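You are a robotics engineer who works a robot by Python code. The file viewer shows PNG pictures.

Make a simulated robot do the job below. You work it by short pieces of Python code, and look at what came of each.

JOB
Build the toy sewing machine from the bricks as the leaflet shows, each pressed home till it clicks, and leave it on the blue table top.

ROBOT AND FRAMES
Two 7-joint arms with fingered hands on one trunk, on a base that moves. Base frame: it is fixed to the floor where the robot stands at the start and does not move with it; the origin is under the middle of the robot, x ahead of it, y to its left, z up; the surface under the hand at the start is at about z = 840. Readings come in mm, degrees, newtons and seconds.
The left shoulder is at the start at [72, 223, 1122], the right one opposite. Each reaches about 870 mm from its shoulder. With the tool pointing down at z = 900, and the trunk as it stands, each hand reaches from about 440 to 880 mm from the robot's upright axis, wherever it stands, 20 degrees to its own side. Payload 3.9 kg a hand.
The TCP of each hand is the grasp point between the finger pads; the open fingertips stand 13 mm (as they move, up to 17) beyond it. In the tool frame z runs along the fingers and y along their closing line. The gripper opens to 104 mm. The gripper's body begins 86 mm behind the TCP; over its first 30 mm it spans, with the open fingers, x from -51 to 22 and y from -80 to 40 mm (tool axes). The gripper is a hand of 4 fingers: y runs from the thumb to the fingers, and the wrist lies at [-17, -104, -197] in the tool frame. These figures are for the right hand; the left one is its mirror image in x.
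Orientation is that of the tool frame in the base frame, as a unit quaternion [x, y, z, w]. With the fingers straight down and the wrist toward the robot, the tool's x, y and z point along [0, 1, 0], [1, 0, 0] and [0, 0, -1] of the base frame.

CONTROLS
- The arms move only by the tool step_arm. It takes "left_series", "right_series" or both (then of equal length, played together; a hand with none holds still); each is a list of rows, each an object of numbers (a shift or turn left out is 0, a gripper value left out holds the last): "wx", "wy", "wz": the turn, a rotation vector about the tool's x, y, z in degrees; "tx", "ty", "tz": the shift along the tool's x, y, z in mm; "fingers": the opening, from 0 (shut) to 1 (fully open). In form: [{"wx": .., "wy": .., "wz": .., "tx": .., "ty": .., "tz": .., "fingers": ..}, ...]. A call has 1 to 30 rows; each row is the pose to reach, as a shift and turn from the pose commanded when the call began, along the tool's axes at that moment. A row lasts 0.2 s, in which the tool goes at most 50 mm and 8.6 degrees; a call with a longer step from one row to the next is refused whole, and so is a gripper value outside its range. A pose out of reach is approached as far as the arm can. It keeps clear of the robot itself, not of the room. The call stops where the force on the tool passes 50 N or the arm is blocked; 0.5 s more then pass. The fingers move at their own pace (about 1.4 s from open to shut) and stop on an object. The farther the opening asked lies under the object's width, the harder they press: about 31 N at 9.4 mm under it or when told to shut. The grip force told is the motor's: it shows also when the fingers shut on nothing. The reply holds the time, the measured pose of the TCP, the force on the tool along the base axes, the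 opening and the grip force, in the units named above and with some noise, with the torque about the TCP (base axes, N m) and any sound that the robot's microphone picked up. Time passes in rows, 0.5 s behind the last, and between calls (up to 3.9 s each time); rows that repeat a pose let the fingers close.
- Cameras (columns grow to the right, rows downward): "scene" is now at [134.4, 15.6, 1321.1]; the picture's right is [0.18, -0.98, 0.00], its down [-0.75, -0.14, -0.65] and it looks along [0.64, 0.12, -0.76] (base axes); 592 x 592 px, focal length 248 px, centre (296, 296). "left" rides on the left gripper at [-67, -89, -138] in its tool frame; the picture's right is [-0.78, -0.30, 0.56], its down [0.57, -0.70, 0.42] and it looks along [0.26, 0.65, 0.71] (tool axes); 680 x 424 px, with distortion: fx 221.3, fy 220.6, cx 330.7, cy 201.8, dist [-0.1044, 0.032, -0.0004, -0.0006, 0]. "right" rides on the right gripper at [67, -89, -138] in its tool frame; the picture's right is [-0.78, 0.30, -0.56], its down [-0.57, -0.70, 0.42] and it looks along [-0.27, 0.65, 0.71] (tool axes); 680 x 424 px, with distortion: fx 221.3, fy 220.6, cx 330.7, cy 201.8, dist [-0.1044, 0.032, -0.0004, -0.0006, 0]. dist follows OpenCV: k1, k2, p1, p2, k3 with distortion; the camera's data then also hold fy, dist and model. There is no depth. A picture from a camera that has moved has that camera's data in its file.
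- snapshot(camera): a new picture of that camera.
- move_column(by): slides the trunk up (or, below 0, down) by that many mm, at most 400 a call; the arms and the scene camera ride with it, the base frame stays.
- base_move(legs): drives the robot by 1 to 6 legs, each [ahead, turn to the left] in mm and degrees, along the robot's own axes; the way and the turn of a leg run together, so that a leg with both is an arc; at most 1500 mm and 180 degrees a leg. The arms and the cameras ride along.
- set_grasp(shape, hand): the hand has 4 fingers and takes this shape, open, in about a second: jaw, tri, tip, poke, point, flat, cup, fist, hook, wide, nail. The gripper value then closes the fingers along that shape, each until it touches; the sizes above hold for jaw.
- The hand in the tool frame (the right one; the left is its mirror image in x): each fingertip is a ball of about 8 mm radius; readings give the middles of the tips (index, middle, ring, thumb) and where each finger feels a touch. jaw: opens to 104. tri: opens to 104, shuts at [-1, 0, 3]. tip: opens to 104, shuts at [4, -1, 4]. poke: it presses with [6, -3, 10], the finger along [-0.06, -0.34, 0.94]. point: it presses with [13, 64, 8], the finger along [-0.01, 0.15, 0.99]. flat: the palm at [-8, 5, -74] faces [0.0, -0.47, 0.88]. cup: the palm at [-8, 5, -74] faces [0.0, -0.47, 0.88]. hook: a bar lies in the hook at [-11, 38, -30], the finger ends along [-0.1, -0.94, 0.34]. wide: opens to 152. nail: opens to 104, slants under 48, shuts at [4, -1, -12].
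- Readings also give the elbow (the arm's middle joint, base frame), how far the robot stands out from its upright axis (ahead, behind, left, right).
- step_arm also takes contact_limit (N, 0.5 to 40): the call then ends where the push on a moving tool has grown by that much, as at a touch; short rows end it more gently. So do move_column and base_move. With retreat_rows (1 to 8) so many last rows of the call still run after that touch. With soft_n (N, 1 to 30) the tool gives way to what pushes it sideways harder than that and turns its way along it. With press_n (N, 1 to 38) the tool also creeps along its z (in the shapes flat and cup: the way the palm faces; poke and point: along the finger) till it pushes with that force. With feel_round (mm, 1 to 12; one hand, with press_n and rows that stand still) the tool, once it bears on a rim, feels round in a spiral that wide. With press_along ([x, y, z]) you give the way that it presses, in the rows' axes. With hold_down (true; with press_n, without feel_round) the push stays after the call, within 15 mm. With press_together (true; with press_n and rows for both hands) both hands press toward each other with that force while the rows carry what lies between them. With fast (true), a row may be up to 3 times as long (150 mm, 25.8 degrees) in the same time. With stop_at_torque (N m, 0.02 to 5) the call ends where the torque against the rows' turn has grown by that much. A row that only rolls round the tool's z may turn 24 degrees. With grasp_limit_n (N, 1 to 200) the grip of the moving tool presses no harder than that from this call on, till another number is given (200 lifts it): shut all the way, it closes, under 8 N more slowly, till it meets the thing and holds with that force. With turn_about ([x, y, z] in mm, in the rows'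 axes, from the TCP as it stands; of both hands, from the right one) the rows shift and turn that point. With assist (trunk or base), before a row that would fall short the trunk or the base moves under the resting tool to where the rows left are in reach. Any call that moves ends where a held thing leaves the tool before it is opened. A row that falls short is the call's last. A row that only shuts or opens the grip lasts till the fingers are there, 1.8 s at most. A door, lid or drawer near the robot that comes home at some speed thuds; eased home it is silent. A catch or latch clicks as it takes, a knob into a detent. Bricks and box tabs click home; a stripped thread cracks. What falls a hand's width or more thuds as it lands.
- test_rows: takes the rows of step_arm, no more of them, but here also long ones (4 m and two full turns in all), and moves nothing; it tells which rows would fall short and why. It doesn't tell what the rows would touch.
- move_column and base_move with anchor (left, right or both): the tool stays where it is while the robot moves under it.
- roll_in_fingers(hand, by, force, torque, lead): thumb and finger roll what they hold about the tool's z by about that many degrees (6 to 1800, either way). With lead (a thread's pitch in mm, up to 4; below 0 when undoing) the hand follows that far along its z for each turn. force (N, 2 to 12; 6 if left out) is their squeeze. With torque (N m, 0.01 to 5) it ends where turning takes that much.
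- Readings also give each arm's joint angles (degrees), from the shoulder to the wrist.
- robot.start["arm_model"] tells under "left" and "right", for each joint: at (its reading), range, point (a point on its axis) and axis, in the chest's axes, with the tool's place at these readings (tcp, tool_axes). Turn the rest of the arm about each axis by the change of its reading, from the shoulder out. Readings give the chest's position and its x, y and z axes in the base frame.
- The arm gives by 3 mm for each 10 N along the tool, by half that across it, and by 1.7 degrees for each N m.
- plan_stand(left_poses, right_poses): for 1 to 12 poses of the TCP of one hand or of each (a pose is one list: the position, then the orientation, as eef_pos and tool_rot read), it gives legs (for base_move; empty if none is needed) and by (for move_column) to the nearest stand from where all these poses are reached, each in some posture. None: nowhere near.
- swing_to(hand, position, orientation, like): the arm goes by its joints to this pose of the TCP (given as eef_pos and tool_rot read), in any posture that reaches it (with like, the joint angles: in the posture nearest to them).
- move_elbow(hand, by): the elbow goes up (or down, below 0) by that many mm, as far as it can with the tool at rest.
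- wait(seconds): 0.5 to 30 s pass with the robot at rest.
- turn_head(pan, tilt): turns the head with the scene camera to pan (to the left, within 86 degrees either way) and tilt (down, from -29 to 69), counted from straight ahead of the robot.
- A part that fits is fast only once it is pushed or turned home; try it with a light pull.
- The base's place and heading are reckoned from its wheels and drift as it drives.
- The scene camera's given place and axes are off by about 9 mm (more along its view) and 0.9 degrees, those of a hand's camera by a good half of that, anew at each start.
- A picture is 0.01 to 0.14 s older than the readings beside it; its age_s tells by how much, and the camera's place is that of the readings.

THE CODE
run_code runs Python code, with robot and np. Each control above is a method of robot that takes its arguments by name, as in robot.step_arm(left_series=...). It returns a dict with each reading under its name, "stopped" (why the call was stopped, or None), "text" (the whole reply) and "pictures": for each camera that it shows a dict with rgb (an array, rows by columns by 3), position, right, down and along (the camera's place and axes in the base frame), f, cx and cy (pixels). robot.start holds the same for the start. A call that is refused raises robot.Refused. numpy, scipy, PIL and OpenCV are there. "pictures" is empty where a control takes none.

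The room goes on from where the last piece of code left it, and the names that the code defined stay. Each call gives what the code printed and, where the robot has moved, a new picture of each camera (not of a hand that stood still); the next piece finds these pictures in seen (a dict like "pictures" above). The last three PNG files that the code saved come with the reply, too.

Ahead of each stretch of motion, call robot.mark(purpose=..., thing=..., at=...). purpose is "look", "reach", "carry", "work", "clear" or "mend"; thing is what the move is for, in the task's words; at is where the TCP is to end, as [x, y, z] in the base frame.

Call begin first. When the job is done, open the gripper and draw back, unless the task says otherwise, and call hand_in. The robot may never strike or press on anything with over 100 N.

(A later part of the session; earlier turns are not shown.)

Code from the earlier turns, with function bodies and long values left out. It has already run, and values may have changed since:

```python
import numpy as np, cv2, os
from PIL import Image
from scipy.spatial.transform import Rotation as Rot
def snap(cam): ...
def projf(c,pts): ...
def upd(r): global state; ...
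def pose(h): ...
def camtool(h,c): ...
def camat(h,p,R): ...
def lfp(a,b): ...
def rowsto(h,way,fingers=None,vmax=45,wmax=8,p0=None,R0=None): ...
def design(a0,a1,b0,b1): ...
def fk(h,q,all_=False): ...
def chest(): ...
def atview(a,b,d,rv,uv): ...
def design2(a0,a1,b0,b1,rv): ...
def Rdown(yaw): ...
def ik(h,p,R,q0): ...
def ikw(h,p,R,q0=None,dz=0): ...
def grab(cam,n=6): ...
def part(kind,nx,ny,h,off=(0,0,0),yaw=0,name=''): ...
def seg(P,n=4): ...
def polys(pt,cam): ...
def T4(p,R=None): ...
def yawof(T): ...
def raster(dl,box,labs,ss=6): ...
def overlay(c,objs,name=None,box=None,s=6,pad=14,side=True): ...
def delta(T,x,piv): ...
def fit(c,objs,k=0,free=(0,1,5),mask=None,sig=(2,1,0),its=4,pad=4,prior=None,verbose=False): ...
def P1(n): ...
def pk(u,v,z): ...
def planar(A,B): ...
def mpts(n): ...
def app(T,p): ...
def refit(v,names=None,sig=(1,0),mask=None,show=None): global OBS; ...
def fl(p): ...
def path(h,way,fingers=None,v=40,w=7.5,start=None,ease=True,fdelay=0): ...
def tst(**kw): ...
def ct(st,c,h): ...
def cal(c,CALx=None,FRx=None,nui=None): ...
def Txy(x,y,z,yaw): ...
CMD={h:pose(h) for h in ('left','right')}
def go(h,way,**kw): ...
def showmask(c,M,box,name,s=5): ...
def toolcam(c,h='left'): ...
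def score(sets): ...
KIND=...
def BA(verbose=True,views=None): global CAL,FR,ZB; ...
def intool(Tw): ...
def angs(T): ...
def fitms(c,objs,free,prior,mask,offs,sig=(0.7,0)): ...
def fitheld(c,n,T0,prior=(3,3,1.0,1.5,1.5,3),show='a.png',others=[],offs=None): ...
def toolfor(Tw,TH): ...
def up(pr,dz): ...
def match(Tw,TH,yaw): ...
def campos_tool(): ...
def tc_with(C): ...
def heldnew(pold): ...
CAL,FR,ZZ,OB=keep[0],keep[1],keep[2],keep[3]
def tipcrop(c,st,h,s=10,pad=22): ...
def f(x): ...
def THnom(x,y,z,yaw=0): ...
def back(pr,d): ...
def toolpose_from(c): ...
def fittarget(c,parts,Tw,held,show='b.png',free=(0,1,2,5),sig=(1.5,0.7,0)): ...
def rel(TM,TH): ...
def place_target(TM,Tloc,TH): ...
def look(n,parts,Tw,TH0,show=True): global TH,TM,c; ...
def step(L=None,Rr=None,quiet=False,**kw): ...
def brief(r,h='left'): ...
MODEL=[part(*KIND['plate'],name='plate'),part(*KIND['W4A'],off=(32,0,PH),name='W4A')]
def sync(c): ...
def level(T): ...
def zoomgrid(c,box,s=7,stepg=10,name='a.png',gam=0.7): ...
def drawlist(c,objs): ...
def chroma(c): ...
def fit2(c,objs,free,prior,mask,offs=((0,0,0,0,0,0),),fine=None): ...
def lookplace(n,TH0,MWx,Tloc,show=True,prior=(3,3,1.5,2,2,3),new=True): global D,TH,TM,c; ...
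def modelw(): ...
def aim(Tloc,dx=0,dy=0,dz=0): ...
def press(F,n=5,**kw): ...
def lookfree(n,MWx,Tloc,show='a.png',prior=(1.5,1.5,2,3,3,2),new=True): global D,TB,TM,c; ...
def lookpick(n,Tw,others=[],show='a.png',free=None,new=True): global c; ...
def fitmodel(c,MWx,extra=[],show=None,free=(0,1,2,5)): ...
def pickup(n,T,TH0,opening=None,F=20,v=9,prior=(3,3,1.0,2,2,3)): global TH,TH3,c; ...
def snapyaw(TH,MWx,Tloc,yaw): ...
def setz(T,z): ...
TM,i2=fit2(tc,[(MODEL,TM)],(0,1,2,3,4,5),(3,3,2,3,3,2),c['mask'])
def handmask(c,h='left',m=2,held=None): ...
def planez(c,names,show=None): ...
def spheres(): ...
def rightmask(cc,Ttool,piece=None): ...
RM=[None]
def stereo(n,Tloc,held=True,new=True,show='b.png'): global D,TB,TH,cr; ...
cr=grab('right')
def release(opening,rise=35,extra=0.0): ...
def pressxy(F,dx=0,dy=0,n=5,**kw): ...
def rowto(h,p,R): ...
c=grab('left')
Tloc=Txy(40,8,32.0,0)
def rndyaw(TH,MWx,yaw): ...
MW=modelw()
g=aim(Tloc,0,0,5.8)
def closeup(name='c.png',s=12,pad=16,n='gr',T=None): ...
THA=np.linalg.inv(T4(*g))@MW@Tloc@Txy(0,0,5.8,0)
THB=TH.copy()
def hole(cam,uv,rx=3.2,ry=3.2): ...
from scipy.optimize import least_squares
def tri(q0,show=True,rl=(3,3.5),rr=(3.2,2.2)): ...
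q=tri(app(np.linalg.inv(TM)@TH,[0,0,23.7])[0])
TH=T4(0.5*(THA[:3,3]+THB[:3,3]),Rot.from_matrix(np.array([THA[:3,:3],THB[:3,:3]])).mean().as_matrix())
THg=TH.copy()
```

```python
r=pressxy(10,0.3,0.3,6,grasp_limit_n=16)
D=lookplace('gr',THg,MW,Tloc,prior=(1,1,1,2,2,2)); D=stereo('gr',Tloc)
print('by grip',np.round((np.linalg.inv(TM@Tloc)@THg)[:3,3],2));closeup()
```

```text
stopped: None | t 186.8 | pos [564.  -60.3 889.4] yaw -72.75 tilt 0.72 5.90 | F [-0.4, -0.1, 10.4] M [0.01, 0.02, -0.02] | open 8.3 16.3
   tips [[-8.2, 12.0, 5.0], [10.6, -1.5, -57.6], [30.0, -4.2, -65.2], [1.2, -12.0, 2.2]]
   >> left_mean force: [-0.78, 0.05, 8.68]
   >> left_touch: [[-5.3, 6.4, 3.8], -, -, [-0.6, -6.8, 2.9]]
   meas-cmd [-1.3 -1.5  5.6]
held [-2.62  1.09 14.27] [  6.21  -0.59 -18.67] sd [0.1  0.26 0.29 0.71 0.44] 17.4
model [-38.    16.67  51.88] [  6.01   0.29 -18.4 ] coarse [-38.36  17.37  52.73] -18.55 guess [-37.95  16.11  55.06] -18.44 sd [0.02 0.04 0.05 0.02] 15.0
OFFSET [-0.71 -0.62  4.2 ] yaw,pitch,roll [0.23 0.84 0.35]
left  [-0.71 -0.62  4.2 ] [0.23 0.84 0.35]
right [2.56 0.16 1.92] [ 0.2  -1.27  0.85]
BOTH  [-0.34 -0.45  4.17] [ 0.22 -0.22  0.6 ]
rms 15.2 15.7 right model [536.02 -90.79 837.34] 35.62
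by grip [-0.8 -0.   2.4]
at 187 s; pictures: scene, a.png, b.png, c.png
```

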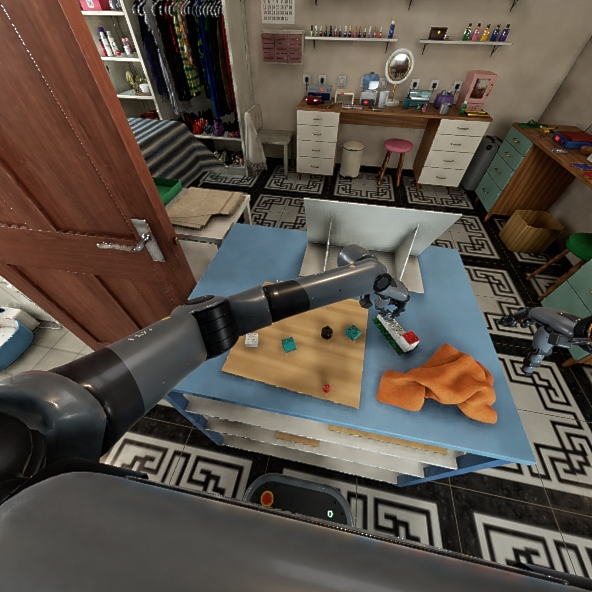

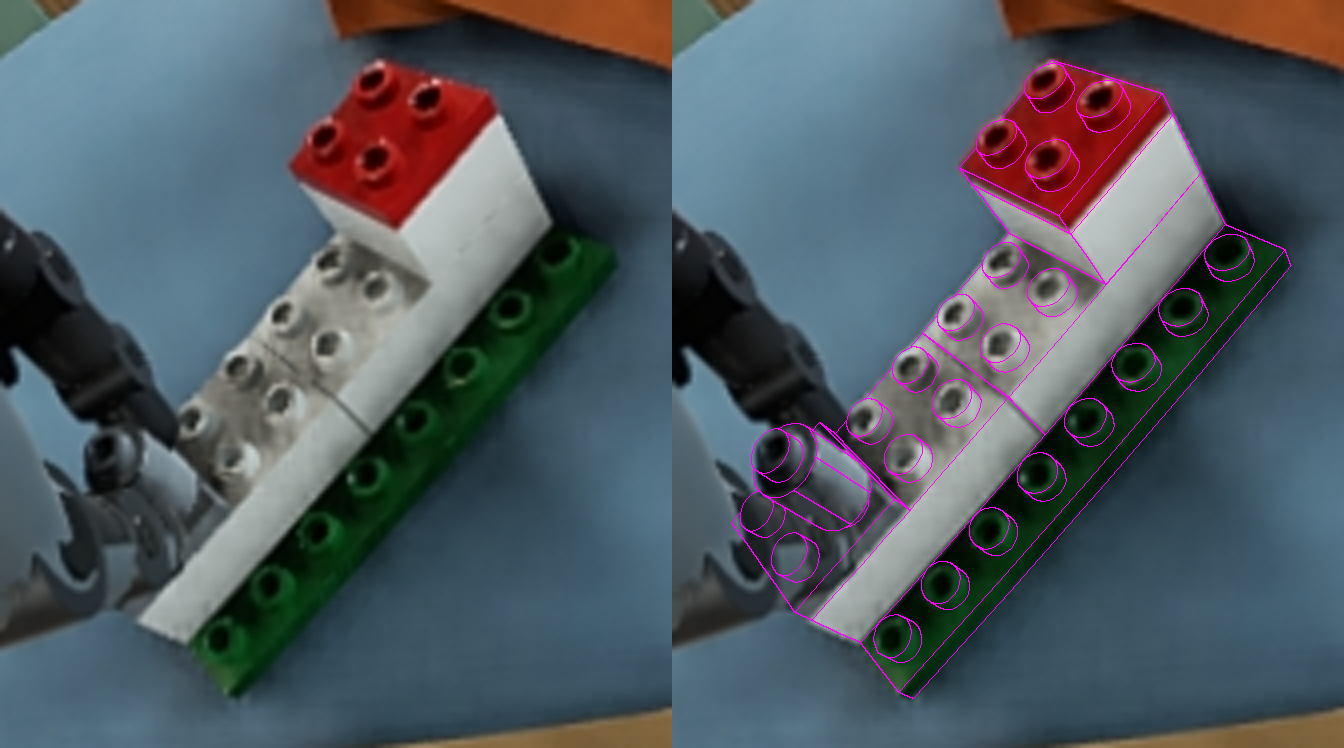

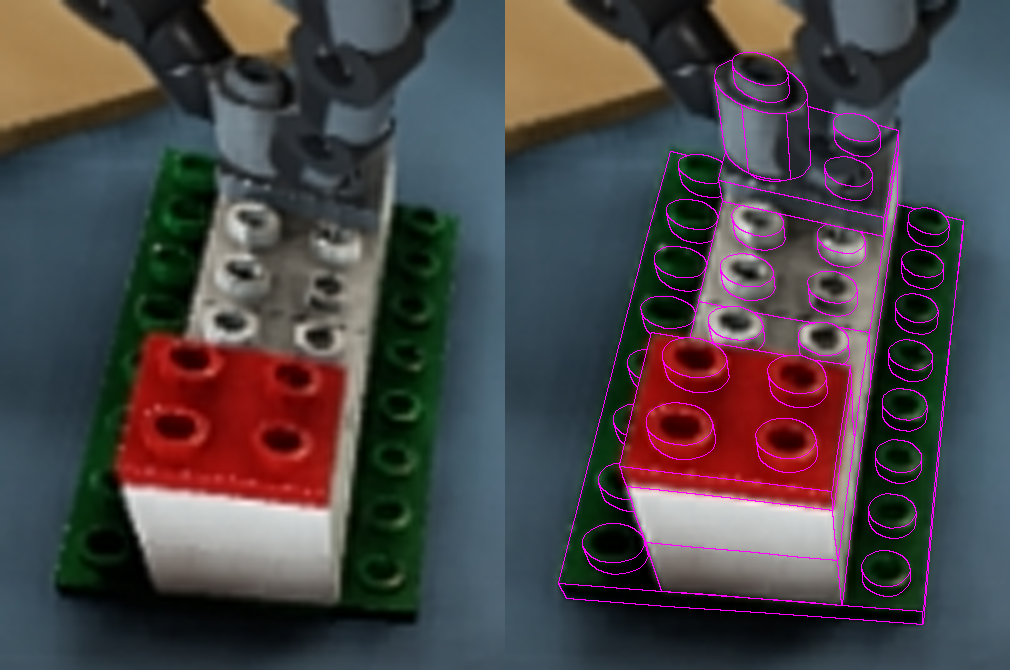

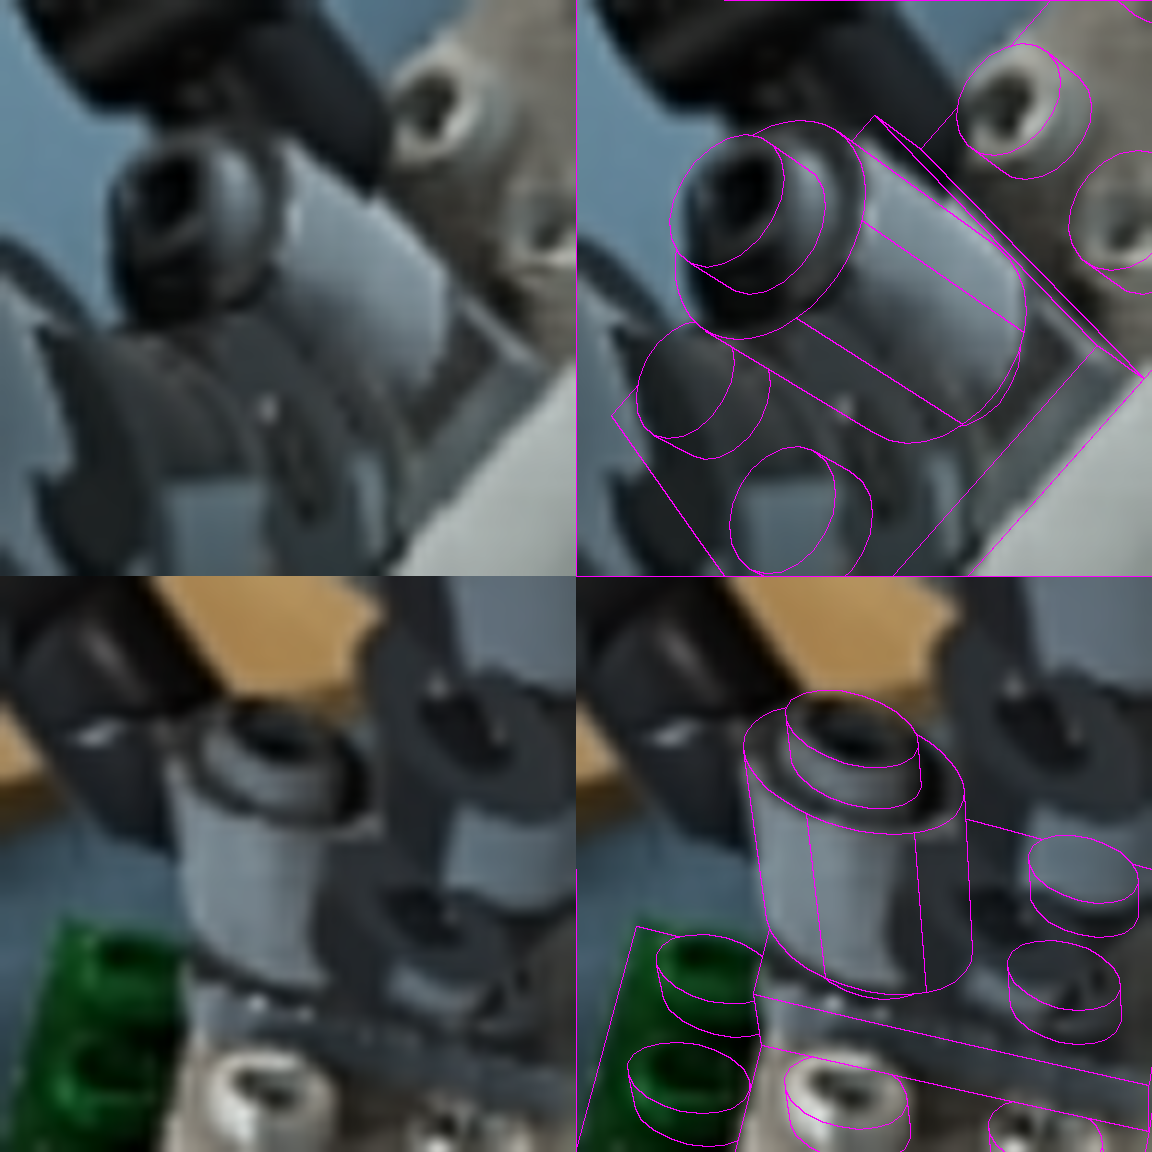

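```python
robot.mark(purpose='mend',thing='grey round 1x1 brick',at=fl(pose('left')[0]-[0,0,2]))
r=pressxy(1.5,0.5,0.0,6)
D=lookplace('gr',THg,MW,Tloc,prior=(1,1,1,2,2,2)); D=stereo('gr',Tloc)
print('by grip',np.round((np.linalg.inv(TM@Tloc)@THg)[:3,3],2));closeup()
```

```text
stopped: None | t 188.5 | pos [565.4 -57.7 888.6] yaw -72.74 tilt 0.40 5.74 | F [-1.0, 0.2, 1.3] M [0.03, 0.04, 0.0] | open 8.2 15.9
   tips [[-7.8, 11.2, 4.8], [10.6, -1.5, -57.6], [30.0, -4.2, -65.2], [-0.1, -12.8, 2.5]]
   >> left_mean force: [-0.3, -0.66, 2.64]
   >> left_touch: [[-5.4, 7.3, 3.9], -, -, [-2.5, -8.5, 2.6]]
   meas-cmd [-0.3  0.8  0.7]
held [-2.8   0.72 15.4 ] [  5.88  -0.15 -18.59] sd [0.16 0.25 0.33 0.59 0.36] 15.0
model [-39.55  17.24  51.97] [  5.66   0.5  -18.64] coarse [-39.94  18.11  52.97] -18.84 guess [-38.95  18.41  53.86] -18.37 sd [0.02 0.03 0.05 0.02] 14.6
OFFSET [ 0.97 -0.67  3.03] yaw,pitch,roll [-0.08  0.6   0.32]
left  [ 0.97 -0.67  3.03] [-0.08  0.6   0.32]
right [4.73 0.94 0.19] [-0.09 -0.07 -0.75]
BOTH  [0.91 0.16 3.62] [-0.08  0.27 -0.21]
rms 14.4 12.9 right model [536.37 -90.16 837.23] 35.79
by grip [ 0.9 -0.3  2.4]
at 189 s; pictures: scene, a.png, b.png, c.png
```

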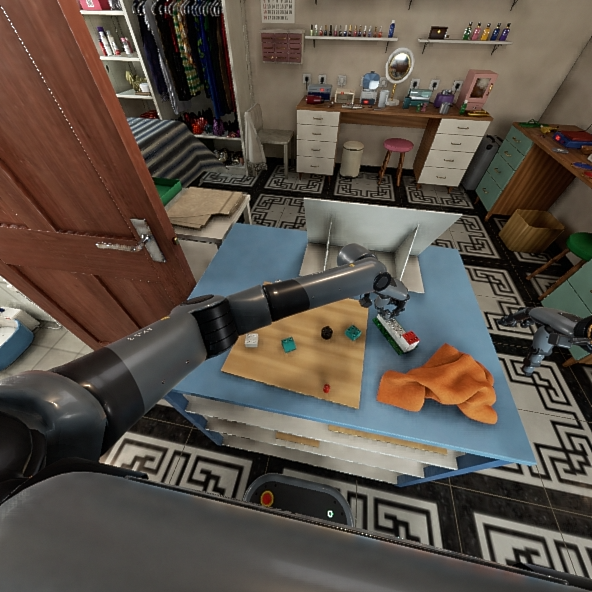

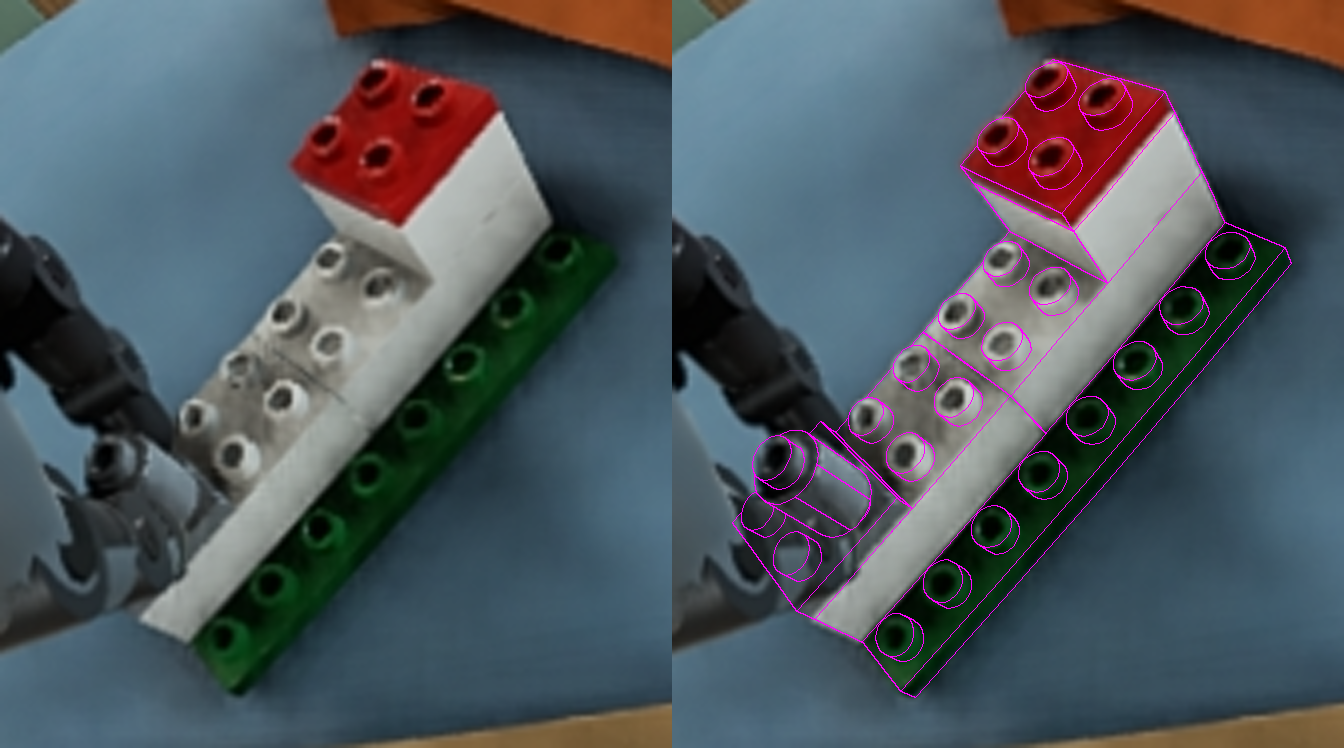

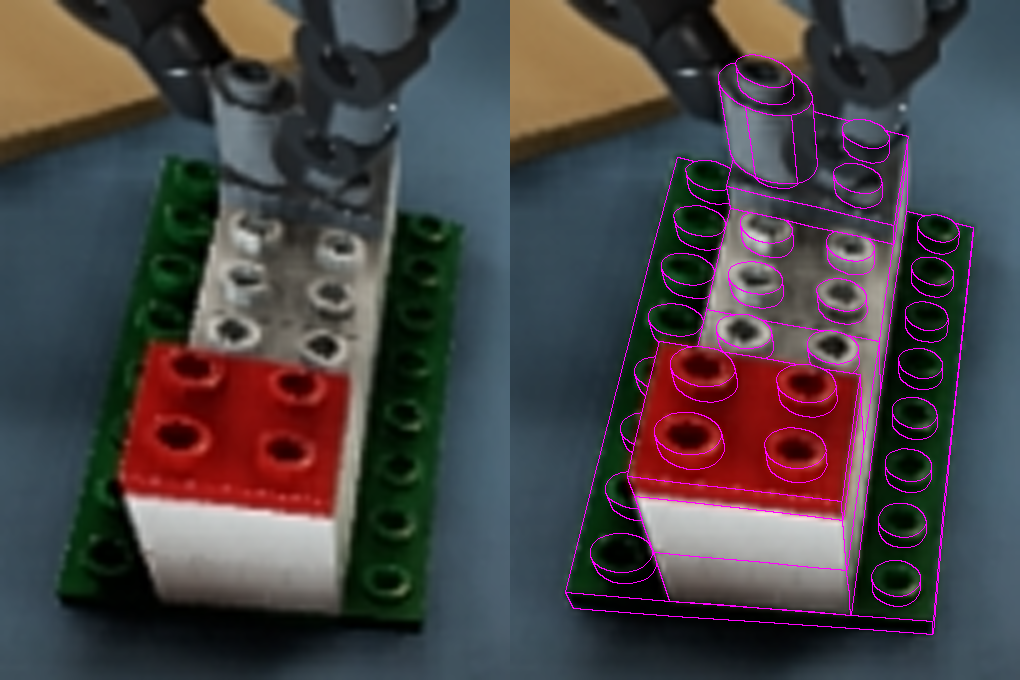

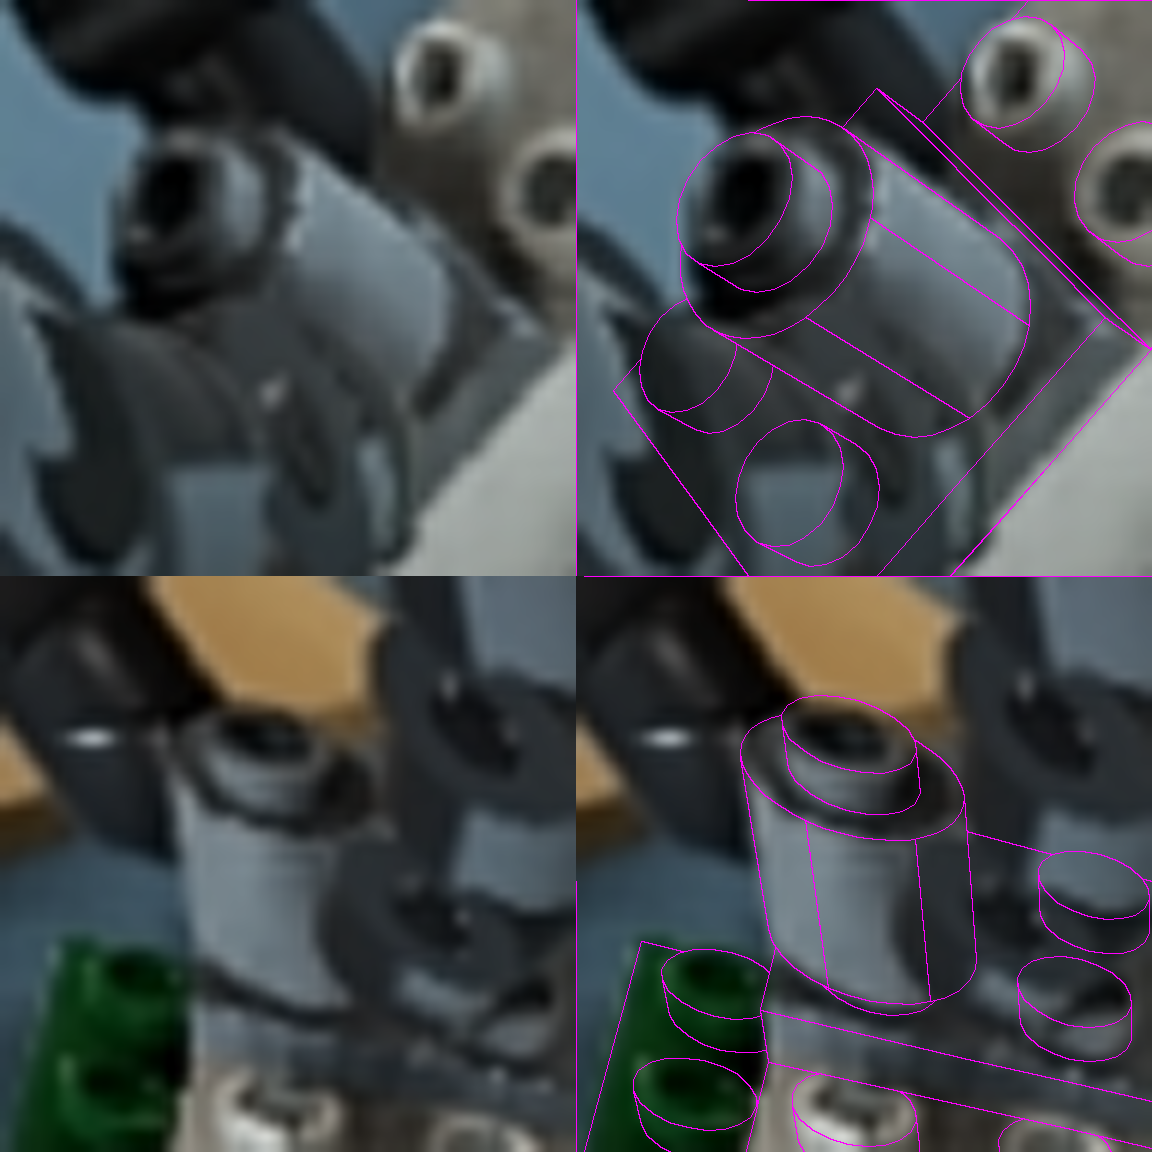

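```python
robot.mark(purpose='work',thing='grey round 1x1 brick',at=fl(pose('left')[0]-[0,0,3]))
r=pressxy(11,-0.2,0.0,6)
D=lookplace('gr',THg,MW,Tloc,prior=(1,1,1,2,2,2)); D=stereo('gr',Tloc)
print('by grip',np.round((np.linalg.inv(TM@Tloc)@THg)[:3,3],2));closeup()
```

```text
stopped: None | t 189.9 | pos [564.2 -58.6 885.3] yaw -72.75 tilt 0.59 6.00 | F [0.0, 1.7, 10.5] M [-0.02, 0.05, -0.03] | open 8.7 15.8
   tips [[-7.7, 10.7, 4.6], [10.6, -1.5, -57.6], [30.0, -4.2, -65.2], [-0.1, -12.8, 2.5]]
   >> left_mean force: [-0.3, 0.68, 7.87]
   >> left_touch: [[-6.5, 7.8, 5.7], -, -, [-1.3, -8.1, 2.8]]
   meas-cmd [-1.  -0.1  5.7]
held [-2.11  2.34 16.88] [  5.44  -1.3  -18.55] sd [0.17 0.3  0.37 0.68 0.39] 14.3
model [-38.79  17.38  48.35] [  5.99   0.37 -18.75] coarse [-39.21  18.23  49.38] -18.93 guess [-38.78  18.3   50.98] -18.38 sd [0.02 0.04 0.05 0.02] 14.8
OFFSET [ 0.29 -2.43 -1.88] yaw,pitch,roll [-0.3   1.72 -0.27]
left  [ 0.29 -2.43 -1.88] [-0.3   1.72 -0.27]
right [ 1.34 -0.12 -1.15] [-0.32  2.45 -0.75]
BOTH  [-0.12 -0.42  0.13] [-0.31  2.08 -0.51]
rms 14.1 15.7 right model [535.21 -90.9  836.82] 36.01
by grip [ 0.1 -0.2 -1.2]
at 190 s; pictures: scene, left, a.png, b.png, c.png
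```

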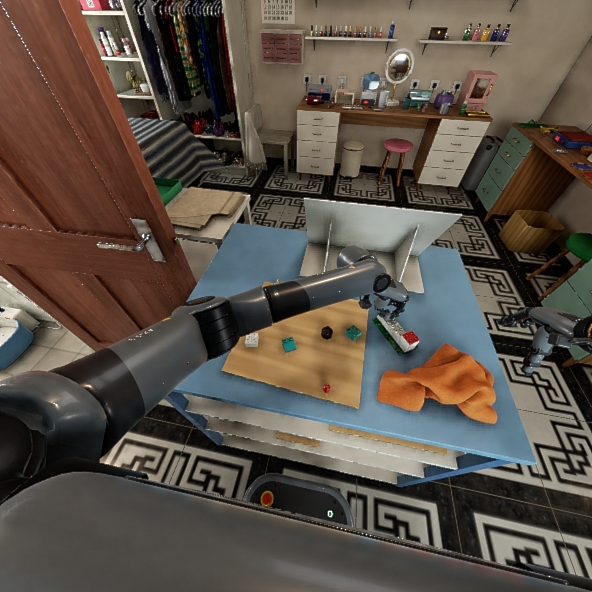

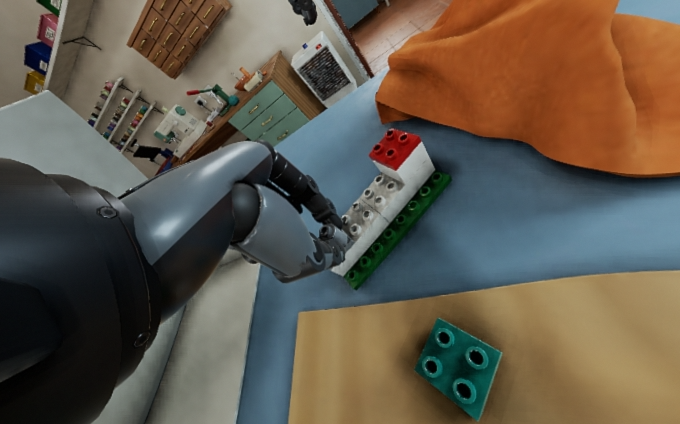

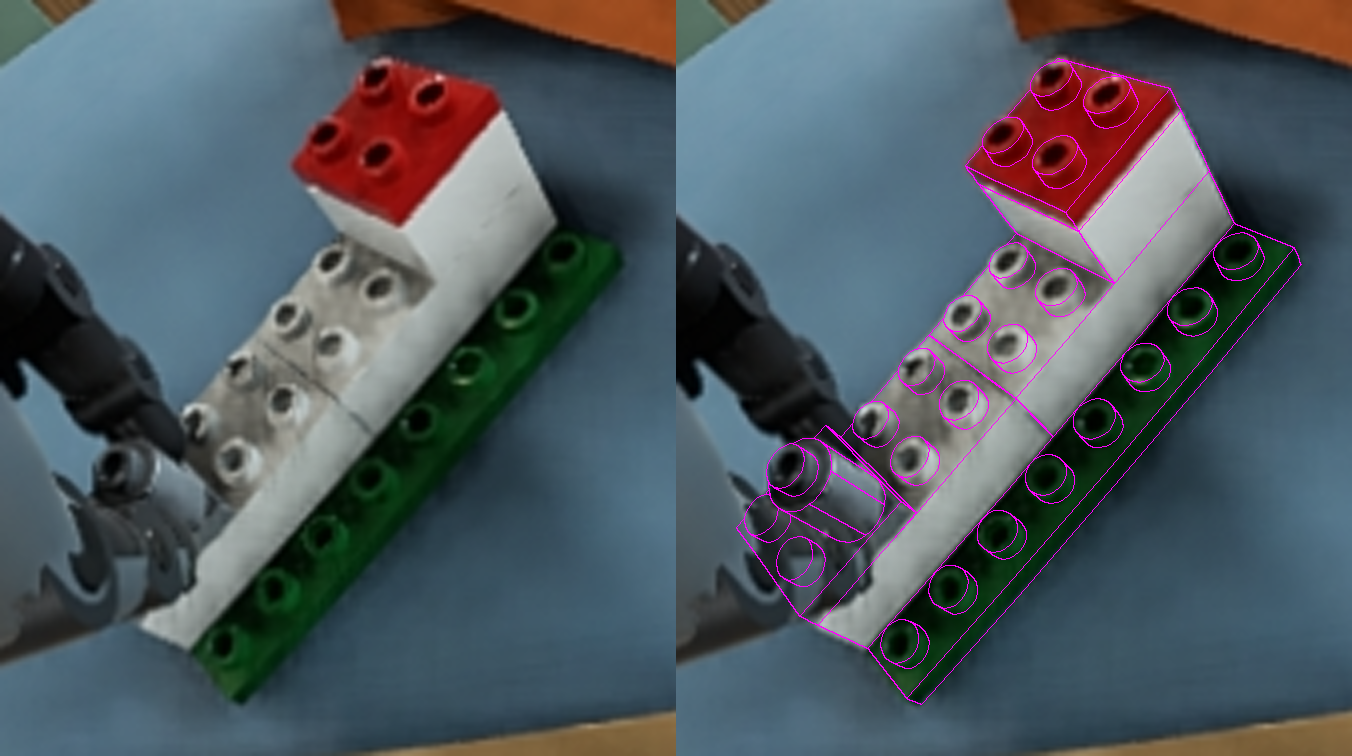

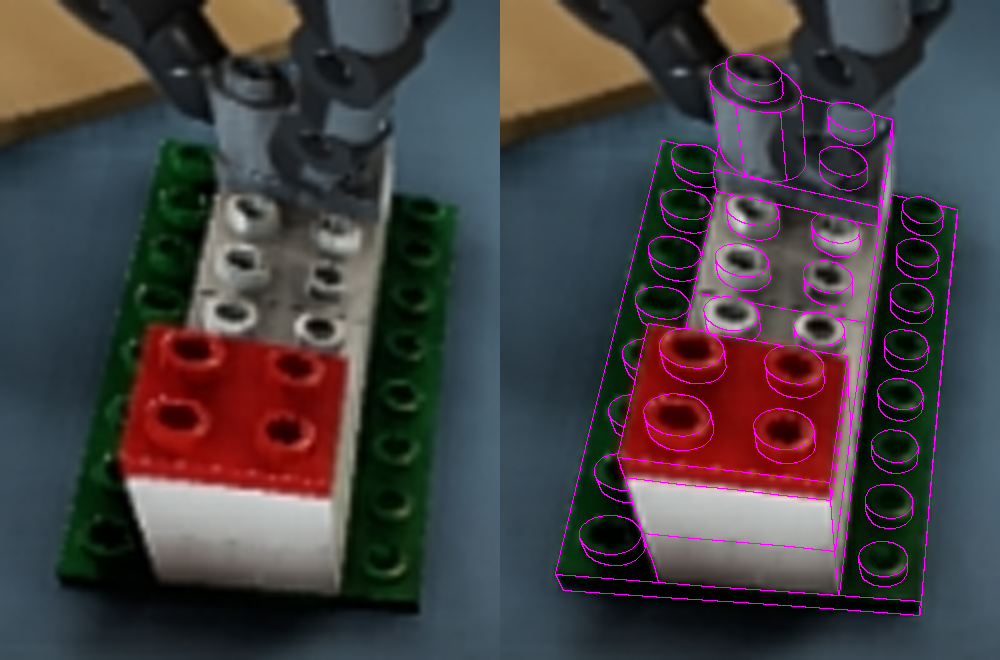

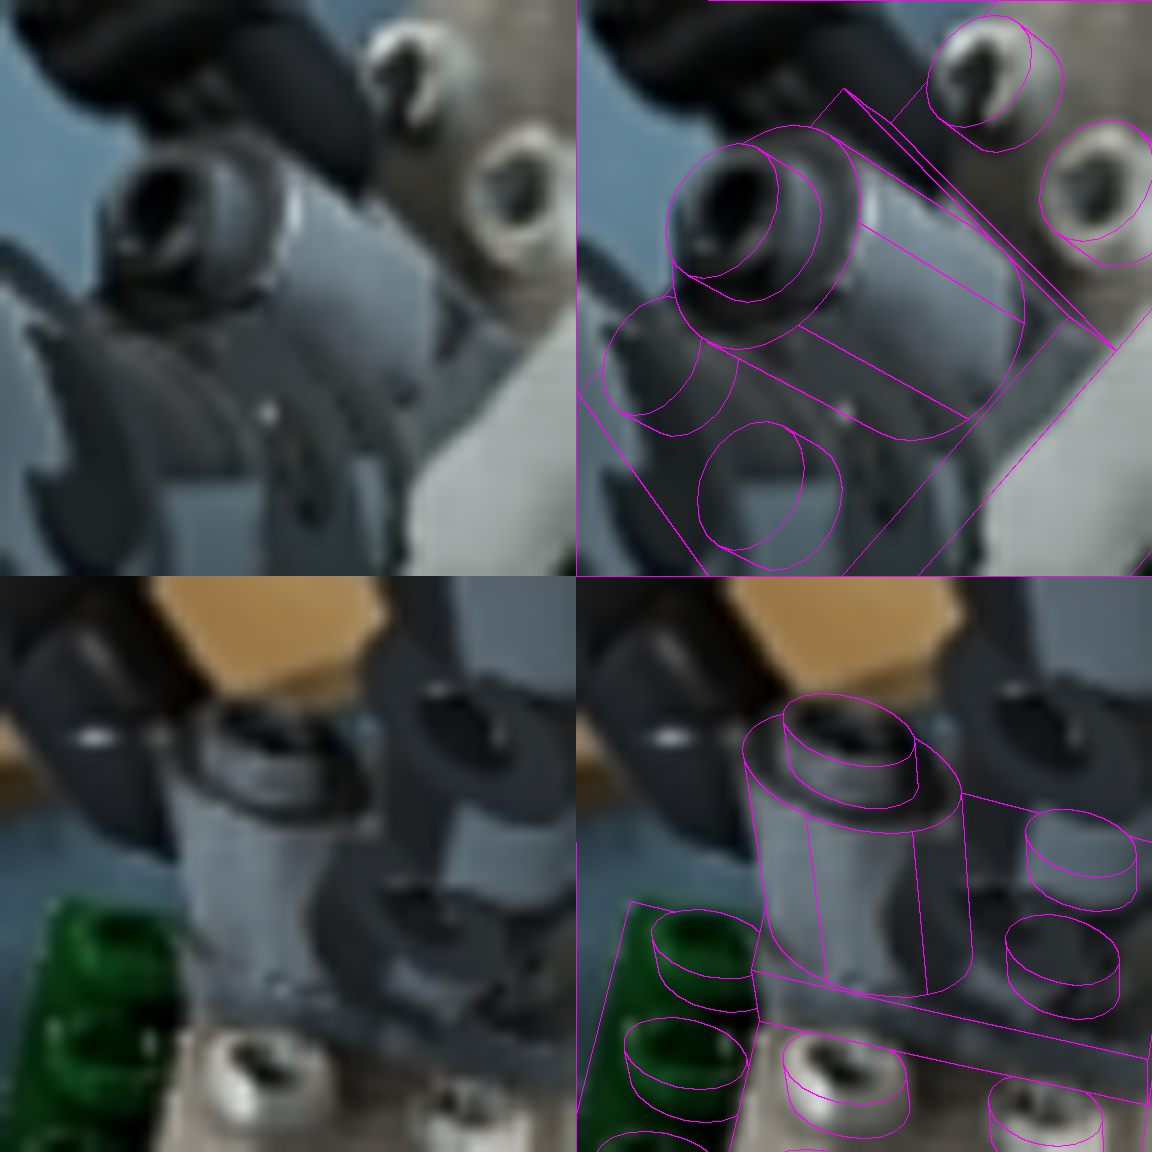

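```python
r=pressxy(17,0.0,0.0,5,grasp_limit_n=20)
D=lookplace('gr',THg,MW,Tloc,prior=(1,1,1,2,2,2)); D=stereo('gr',Tloc)
print('by grip',np.round((np.linalg.inv(TM@Tloc)@THg)[:3,3],2));closeup()
```

```text
stopped: None | t 191.1 | pos [563.7 -59.5 884.6] yaw -72.77 tilt 0.90 6.27 | F [-1.0, 1.6, 16.5] M [-0.06, 0.11, 0.0] | open 8.8 20.5
   tips [[-7.7, 10.7, 4.6], [10.6, -1.5, -57.6], [30.0, -4.2, -65.2], [0.8, -13.6, 1.8]]
   >> left_mean force: [-0.73, 2.45, 14.48]
   >> left_touch: [[-6.2, 8.3, 5.2], -, -, [0.0, -8.1, 3.7]]
   >> heard: click
   meas-cmd [-1.5 -1.   8.9]
held [-2.47  0.98 15.51] [  7.5   -3.43 -18.49] sd [0.19 0.25 0.36 0.73 0.55] 14.2
model [-38.75  16.87  47.22] [  6.33   0.04 -18.71] coarse [-39.16  17.96  48.55] -18.89 guess [-38.32  17.39  49.83] -18.4 sd [0.02 0.03 0.05 0.02] 15.1
OFFSET [ 0.05 -1.23 -1.59] yaw,pitch,roll [-0.35  3.2   1.71]
left  [ 0.05 -1.23 -1.59] [-0.35  3.2   1.71]
right [ 1.96  0.25 -1.74] [-0.49  2.34 -0.94]
BOTH  [-0.12  0.16 -0.02] [-0.43  2.77  0.38]
rms 14.4 17.3 right model [535.85 -91.75 836.82] 35.99
by grip [-0.2 -0.6 -2.2]
at 191 s; pictures: scene, a.png, b.png, c.png
```

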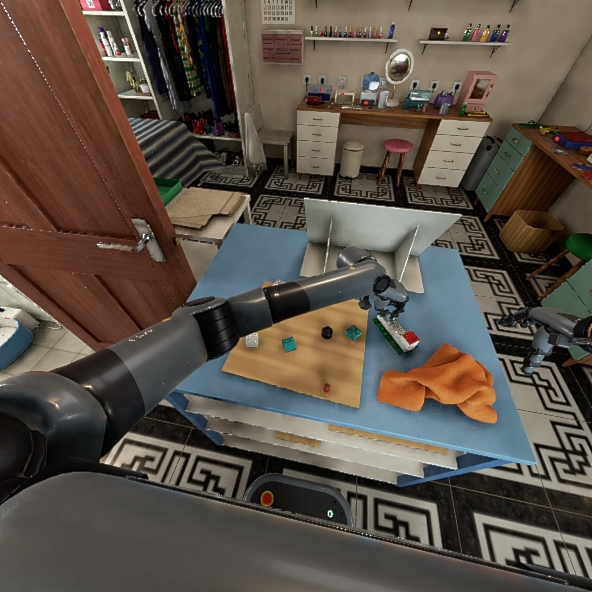

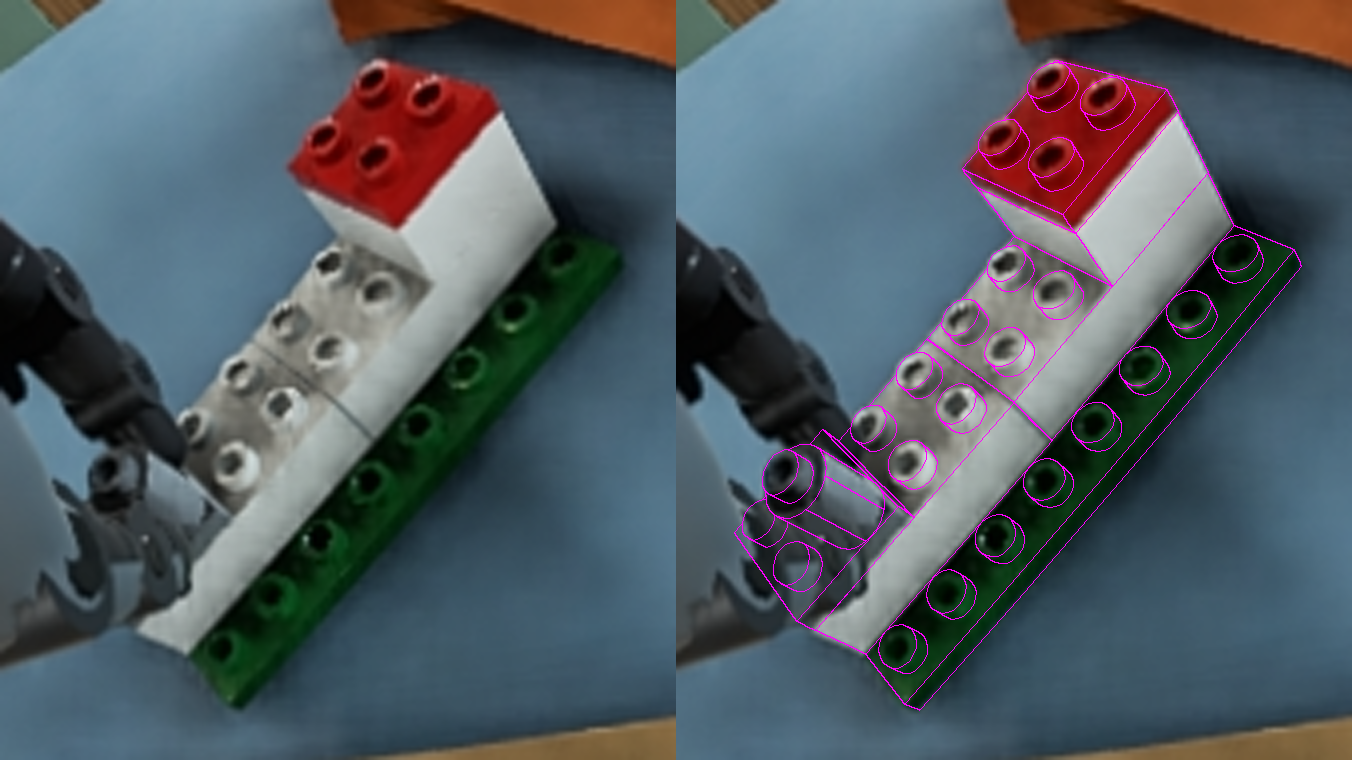

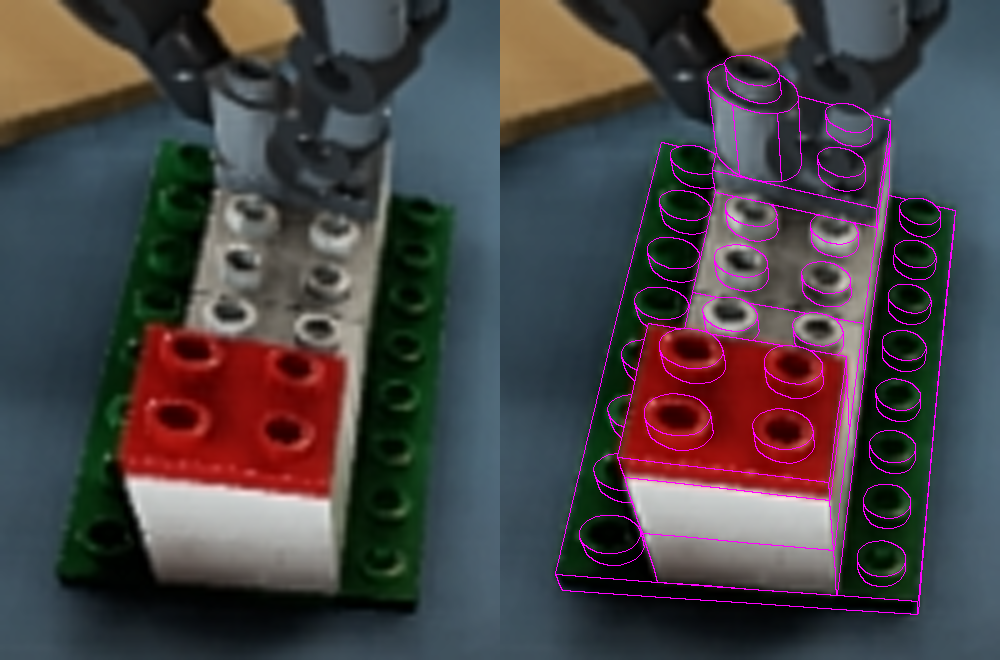

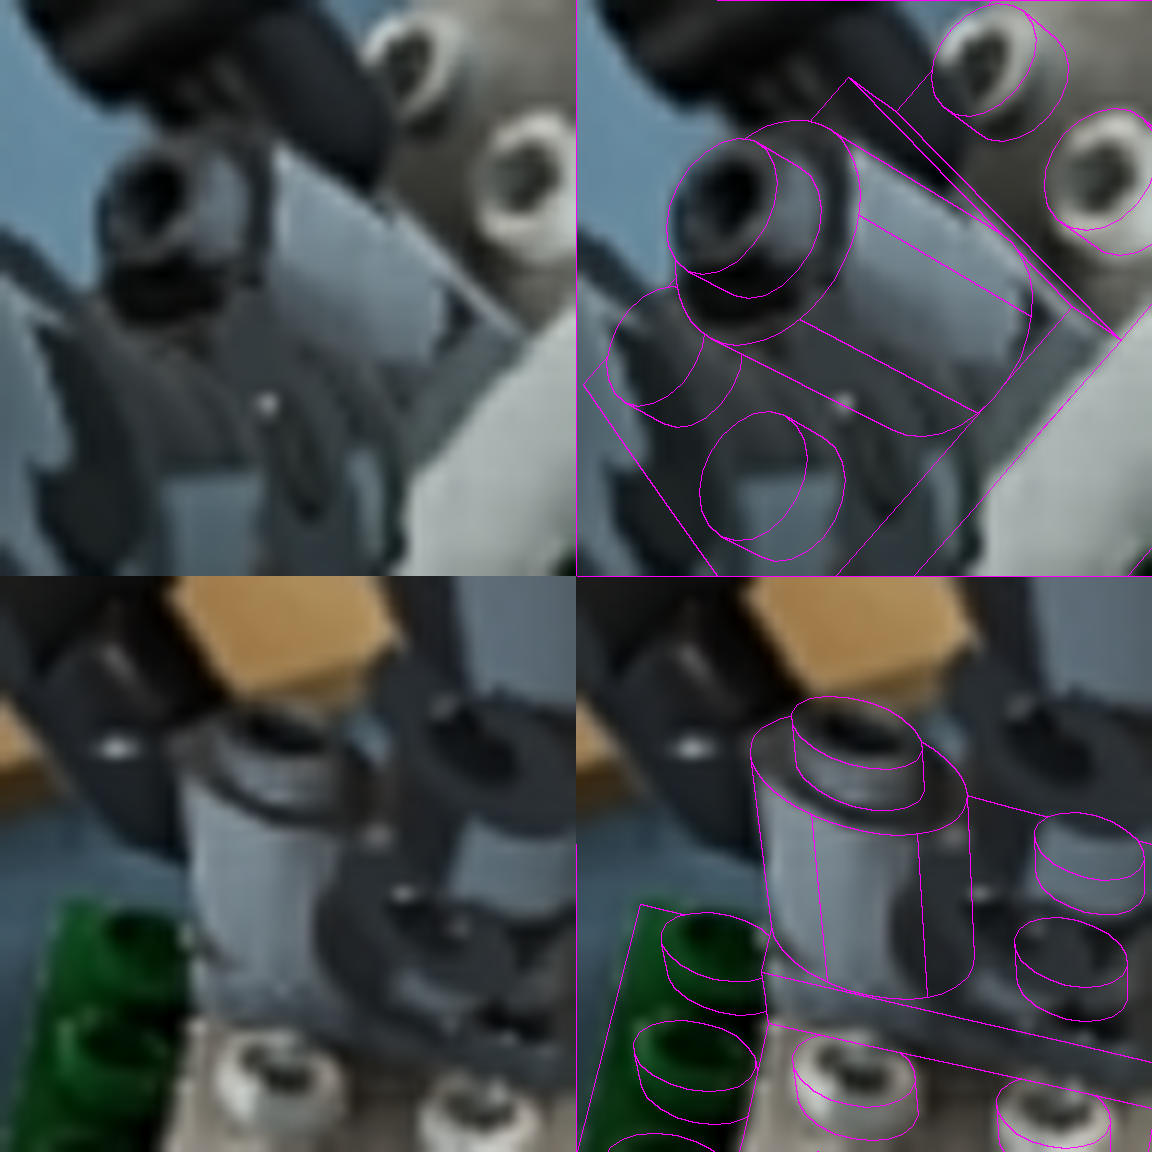

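```python
MW=level(T4(*pose('left'))@TM);MW[2,3]=838.4;print(MW[:3,3],yawof(MW))
MODEL.append(part(*KIND['gr'],off=(40,8,32.0),name='gr'))
robot.mark(purpose='clear',thing='grey round 1x1 brick',at=fl(pose('left')[0]+[0,0,42]))
r=step(release(26/104,40,extra=1.0))
TH0=THnom(0.8,1.4,16.0,0.3)
Tw=match(OB['W2a'],TH0,-76);g=toolfor(Tw,TH0);print(g[0],g[1].apply([0,1,0]))
robot.mark(purpose='reach',thing='white 2x2 brick',at=fl(g[0]))
r=upd(robot.set_grasp(shape='tri',hand='left'));brief(r)
r=step(go('left',[(np.array([535,20,932.]),Rdown(-74)),up(g,55),up(g,29)],v=42,fingers=46/104))
T=lookpick('W2a',Tw)
```

```text
[533.9 -91.8 838.4] 36.00859180953838
stopped: None | t 193.6 | pos [564.6 -58.9 922.8] yaw -72.65 tilt 0.87 5.69 | F [-0.7, 0.0, -0.4] M [0.03, -0.03, -0.05] | open 27.0 0.1
   tips [[-9.2, 19.8, 4.2], [12.4, -3.7, -45.5], [30.3, -7.3, -54.0], [-0.4, -22.3, 2.9]]
   meas-cmd [-0.6 -0.4 -2.8]
[409.3 297.5 861.4] [ 0.2 -1.   0. ]
stopped: None | t 194.5 | pos [565.3 -58.8 923.3] yaw -72.76 tilt 0.87 5.69 | F [0.2, -0.7, -0.3] M [-0.03, -0.01, -0.01] | open 99.7 0.0
   tips [[-11.9, 56.8, 3.4], [10.2, 53.2, 4.9], [30.3, -7.3, -54.0], [0.2, -58.0, 1.5]]
stopped: None | t 197.4 | pos [411.4 298.1 886.6] yaw -75.99 tilt 0.20 0.26 | F [0.2, -0.2, -0.2] M [0.0, -0.01, 0.01] | open 44.8 0.1
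   tips [[-10.3, 29.2, 3.6], [11.2, 31.4, 4.3], [30.3, -7.3, -54.0], [0.0, -32.0, 2.7]]
   meas-cmd [ 2.1  0.6 -3.8]
pick W2a [-0.21  2.1  41.59] [ 0.24 -0.16  0.43] vs [-1.22  0.87 41.09] [ 0.24 -0.16  0.33] sd [0.09 0.14 0.23 0.22] 16.4
at 197 s; pictures: scene, left, a.png
```

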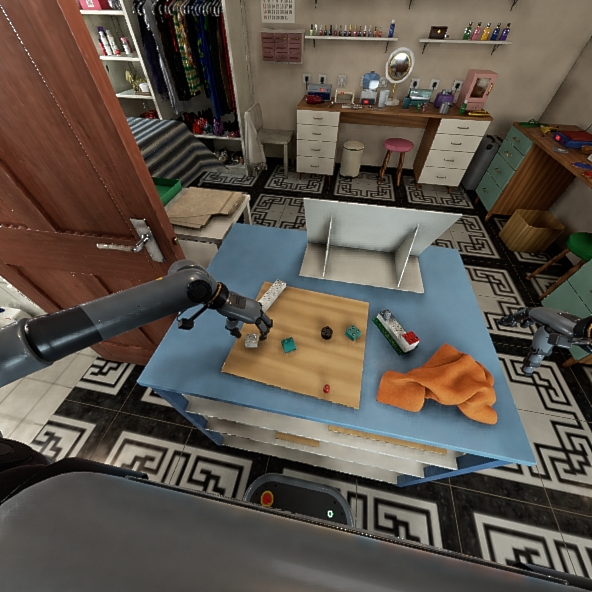

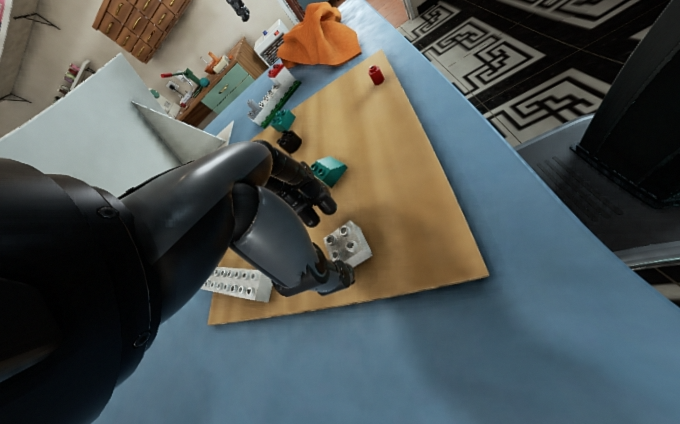

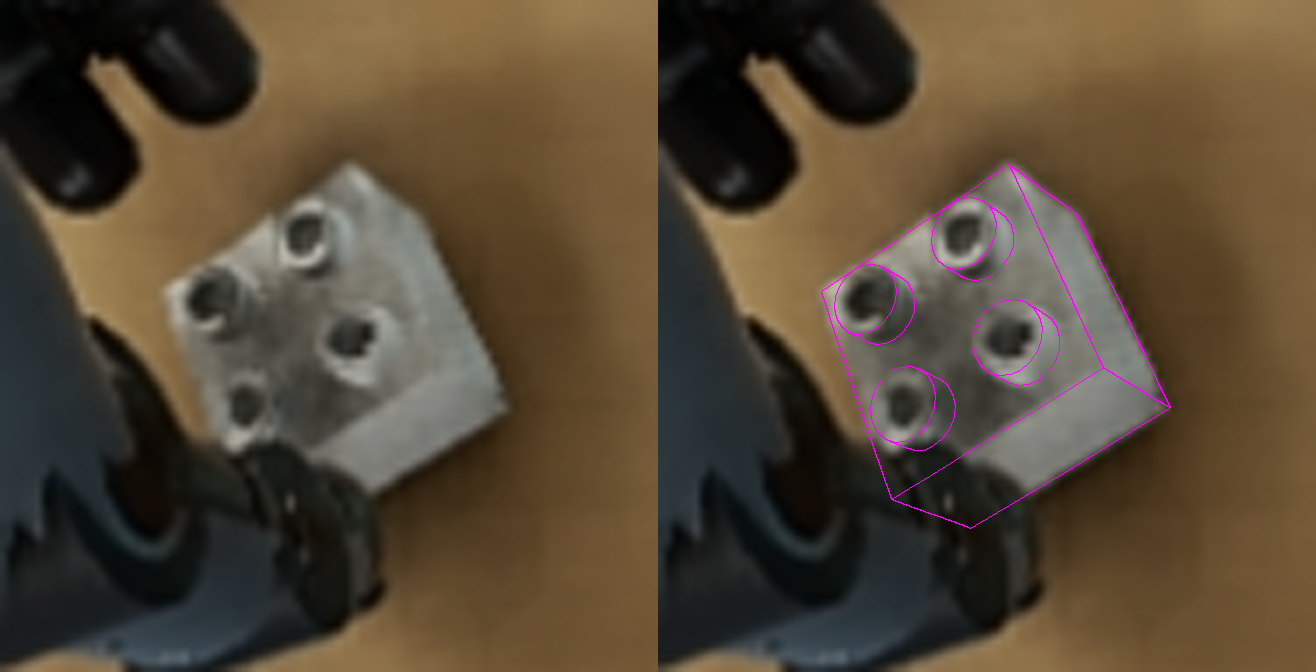

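```python
T8=lookpick('W8',OB['W8'],show='b.png',new=False);print((T4(*CMD['left'])@T8)[:3,3],yawof(T4(*CMD['left'])@T8))
r=pickup('W2a',T,TH0,F=20)
```

```text
pick W8 [162.48  47.82  42.18] [ 0.19 -0.22 30.52] vs [161.63  46.92  41.74] [ 0.19 -0.22 30.78] sd [0.15 0.1  0.12 0.06] 13.0
[580.6 290.3 844.9] -16.53259409550742
stopped: None | t 199.9 | pos [409.8 296.5 861. ] yaw -75.99 tilt 0.27 -0.31 | F [0.1, 0.2, -1.0] M [0.03, 0.01, 0.02] | open 25.3 19.9
   tips [[-8.6, 21.3, 4.2], [10.8, 19.1, 4.1], [30.5, -7.0, -58.5], [0.5, -22.1, 3.0]]
   >> left_mean force: [0.1, 0.02, -0.02]
   >> left_touch: [[-9.1, 15.4, 3.5], [11.1, 14.4, 3.7], -, [0.2, -15.9, 2.9]]
   meas-cmd [-0.7 -0.   0.1]
held3 W2a [ 1.46  2.02 16.  ] [ 0.    0.   -0.71] 16.5
held6 W2a [ 1.48  1.78 15.56] [ 0.18  0.62 -0.64] sd [0.12 0.24 0.33 0.45 0.3  0.31] 16.4
at 200 s; pictures: scene, left, b.png, a.png
```

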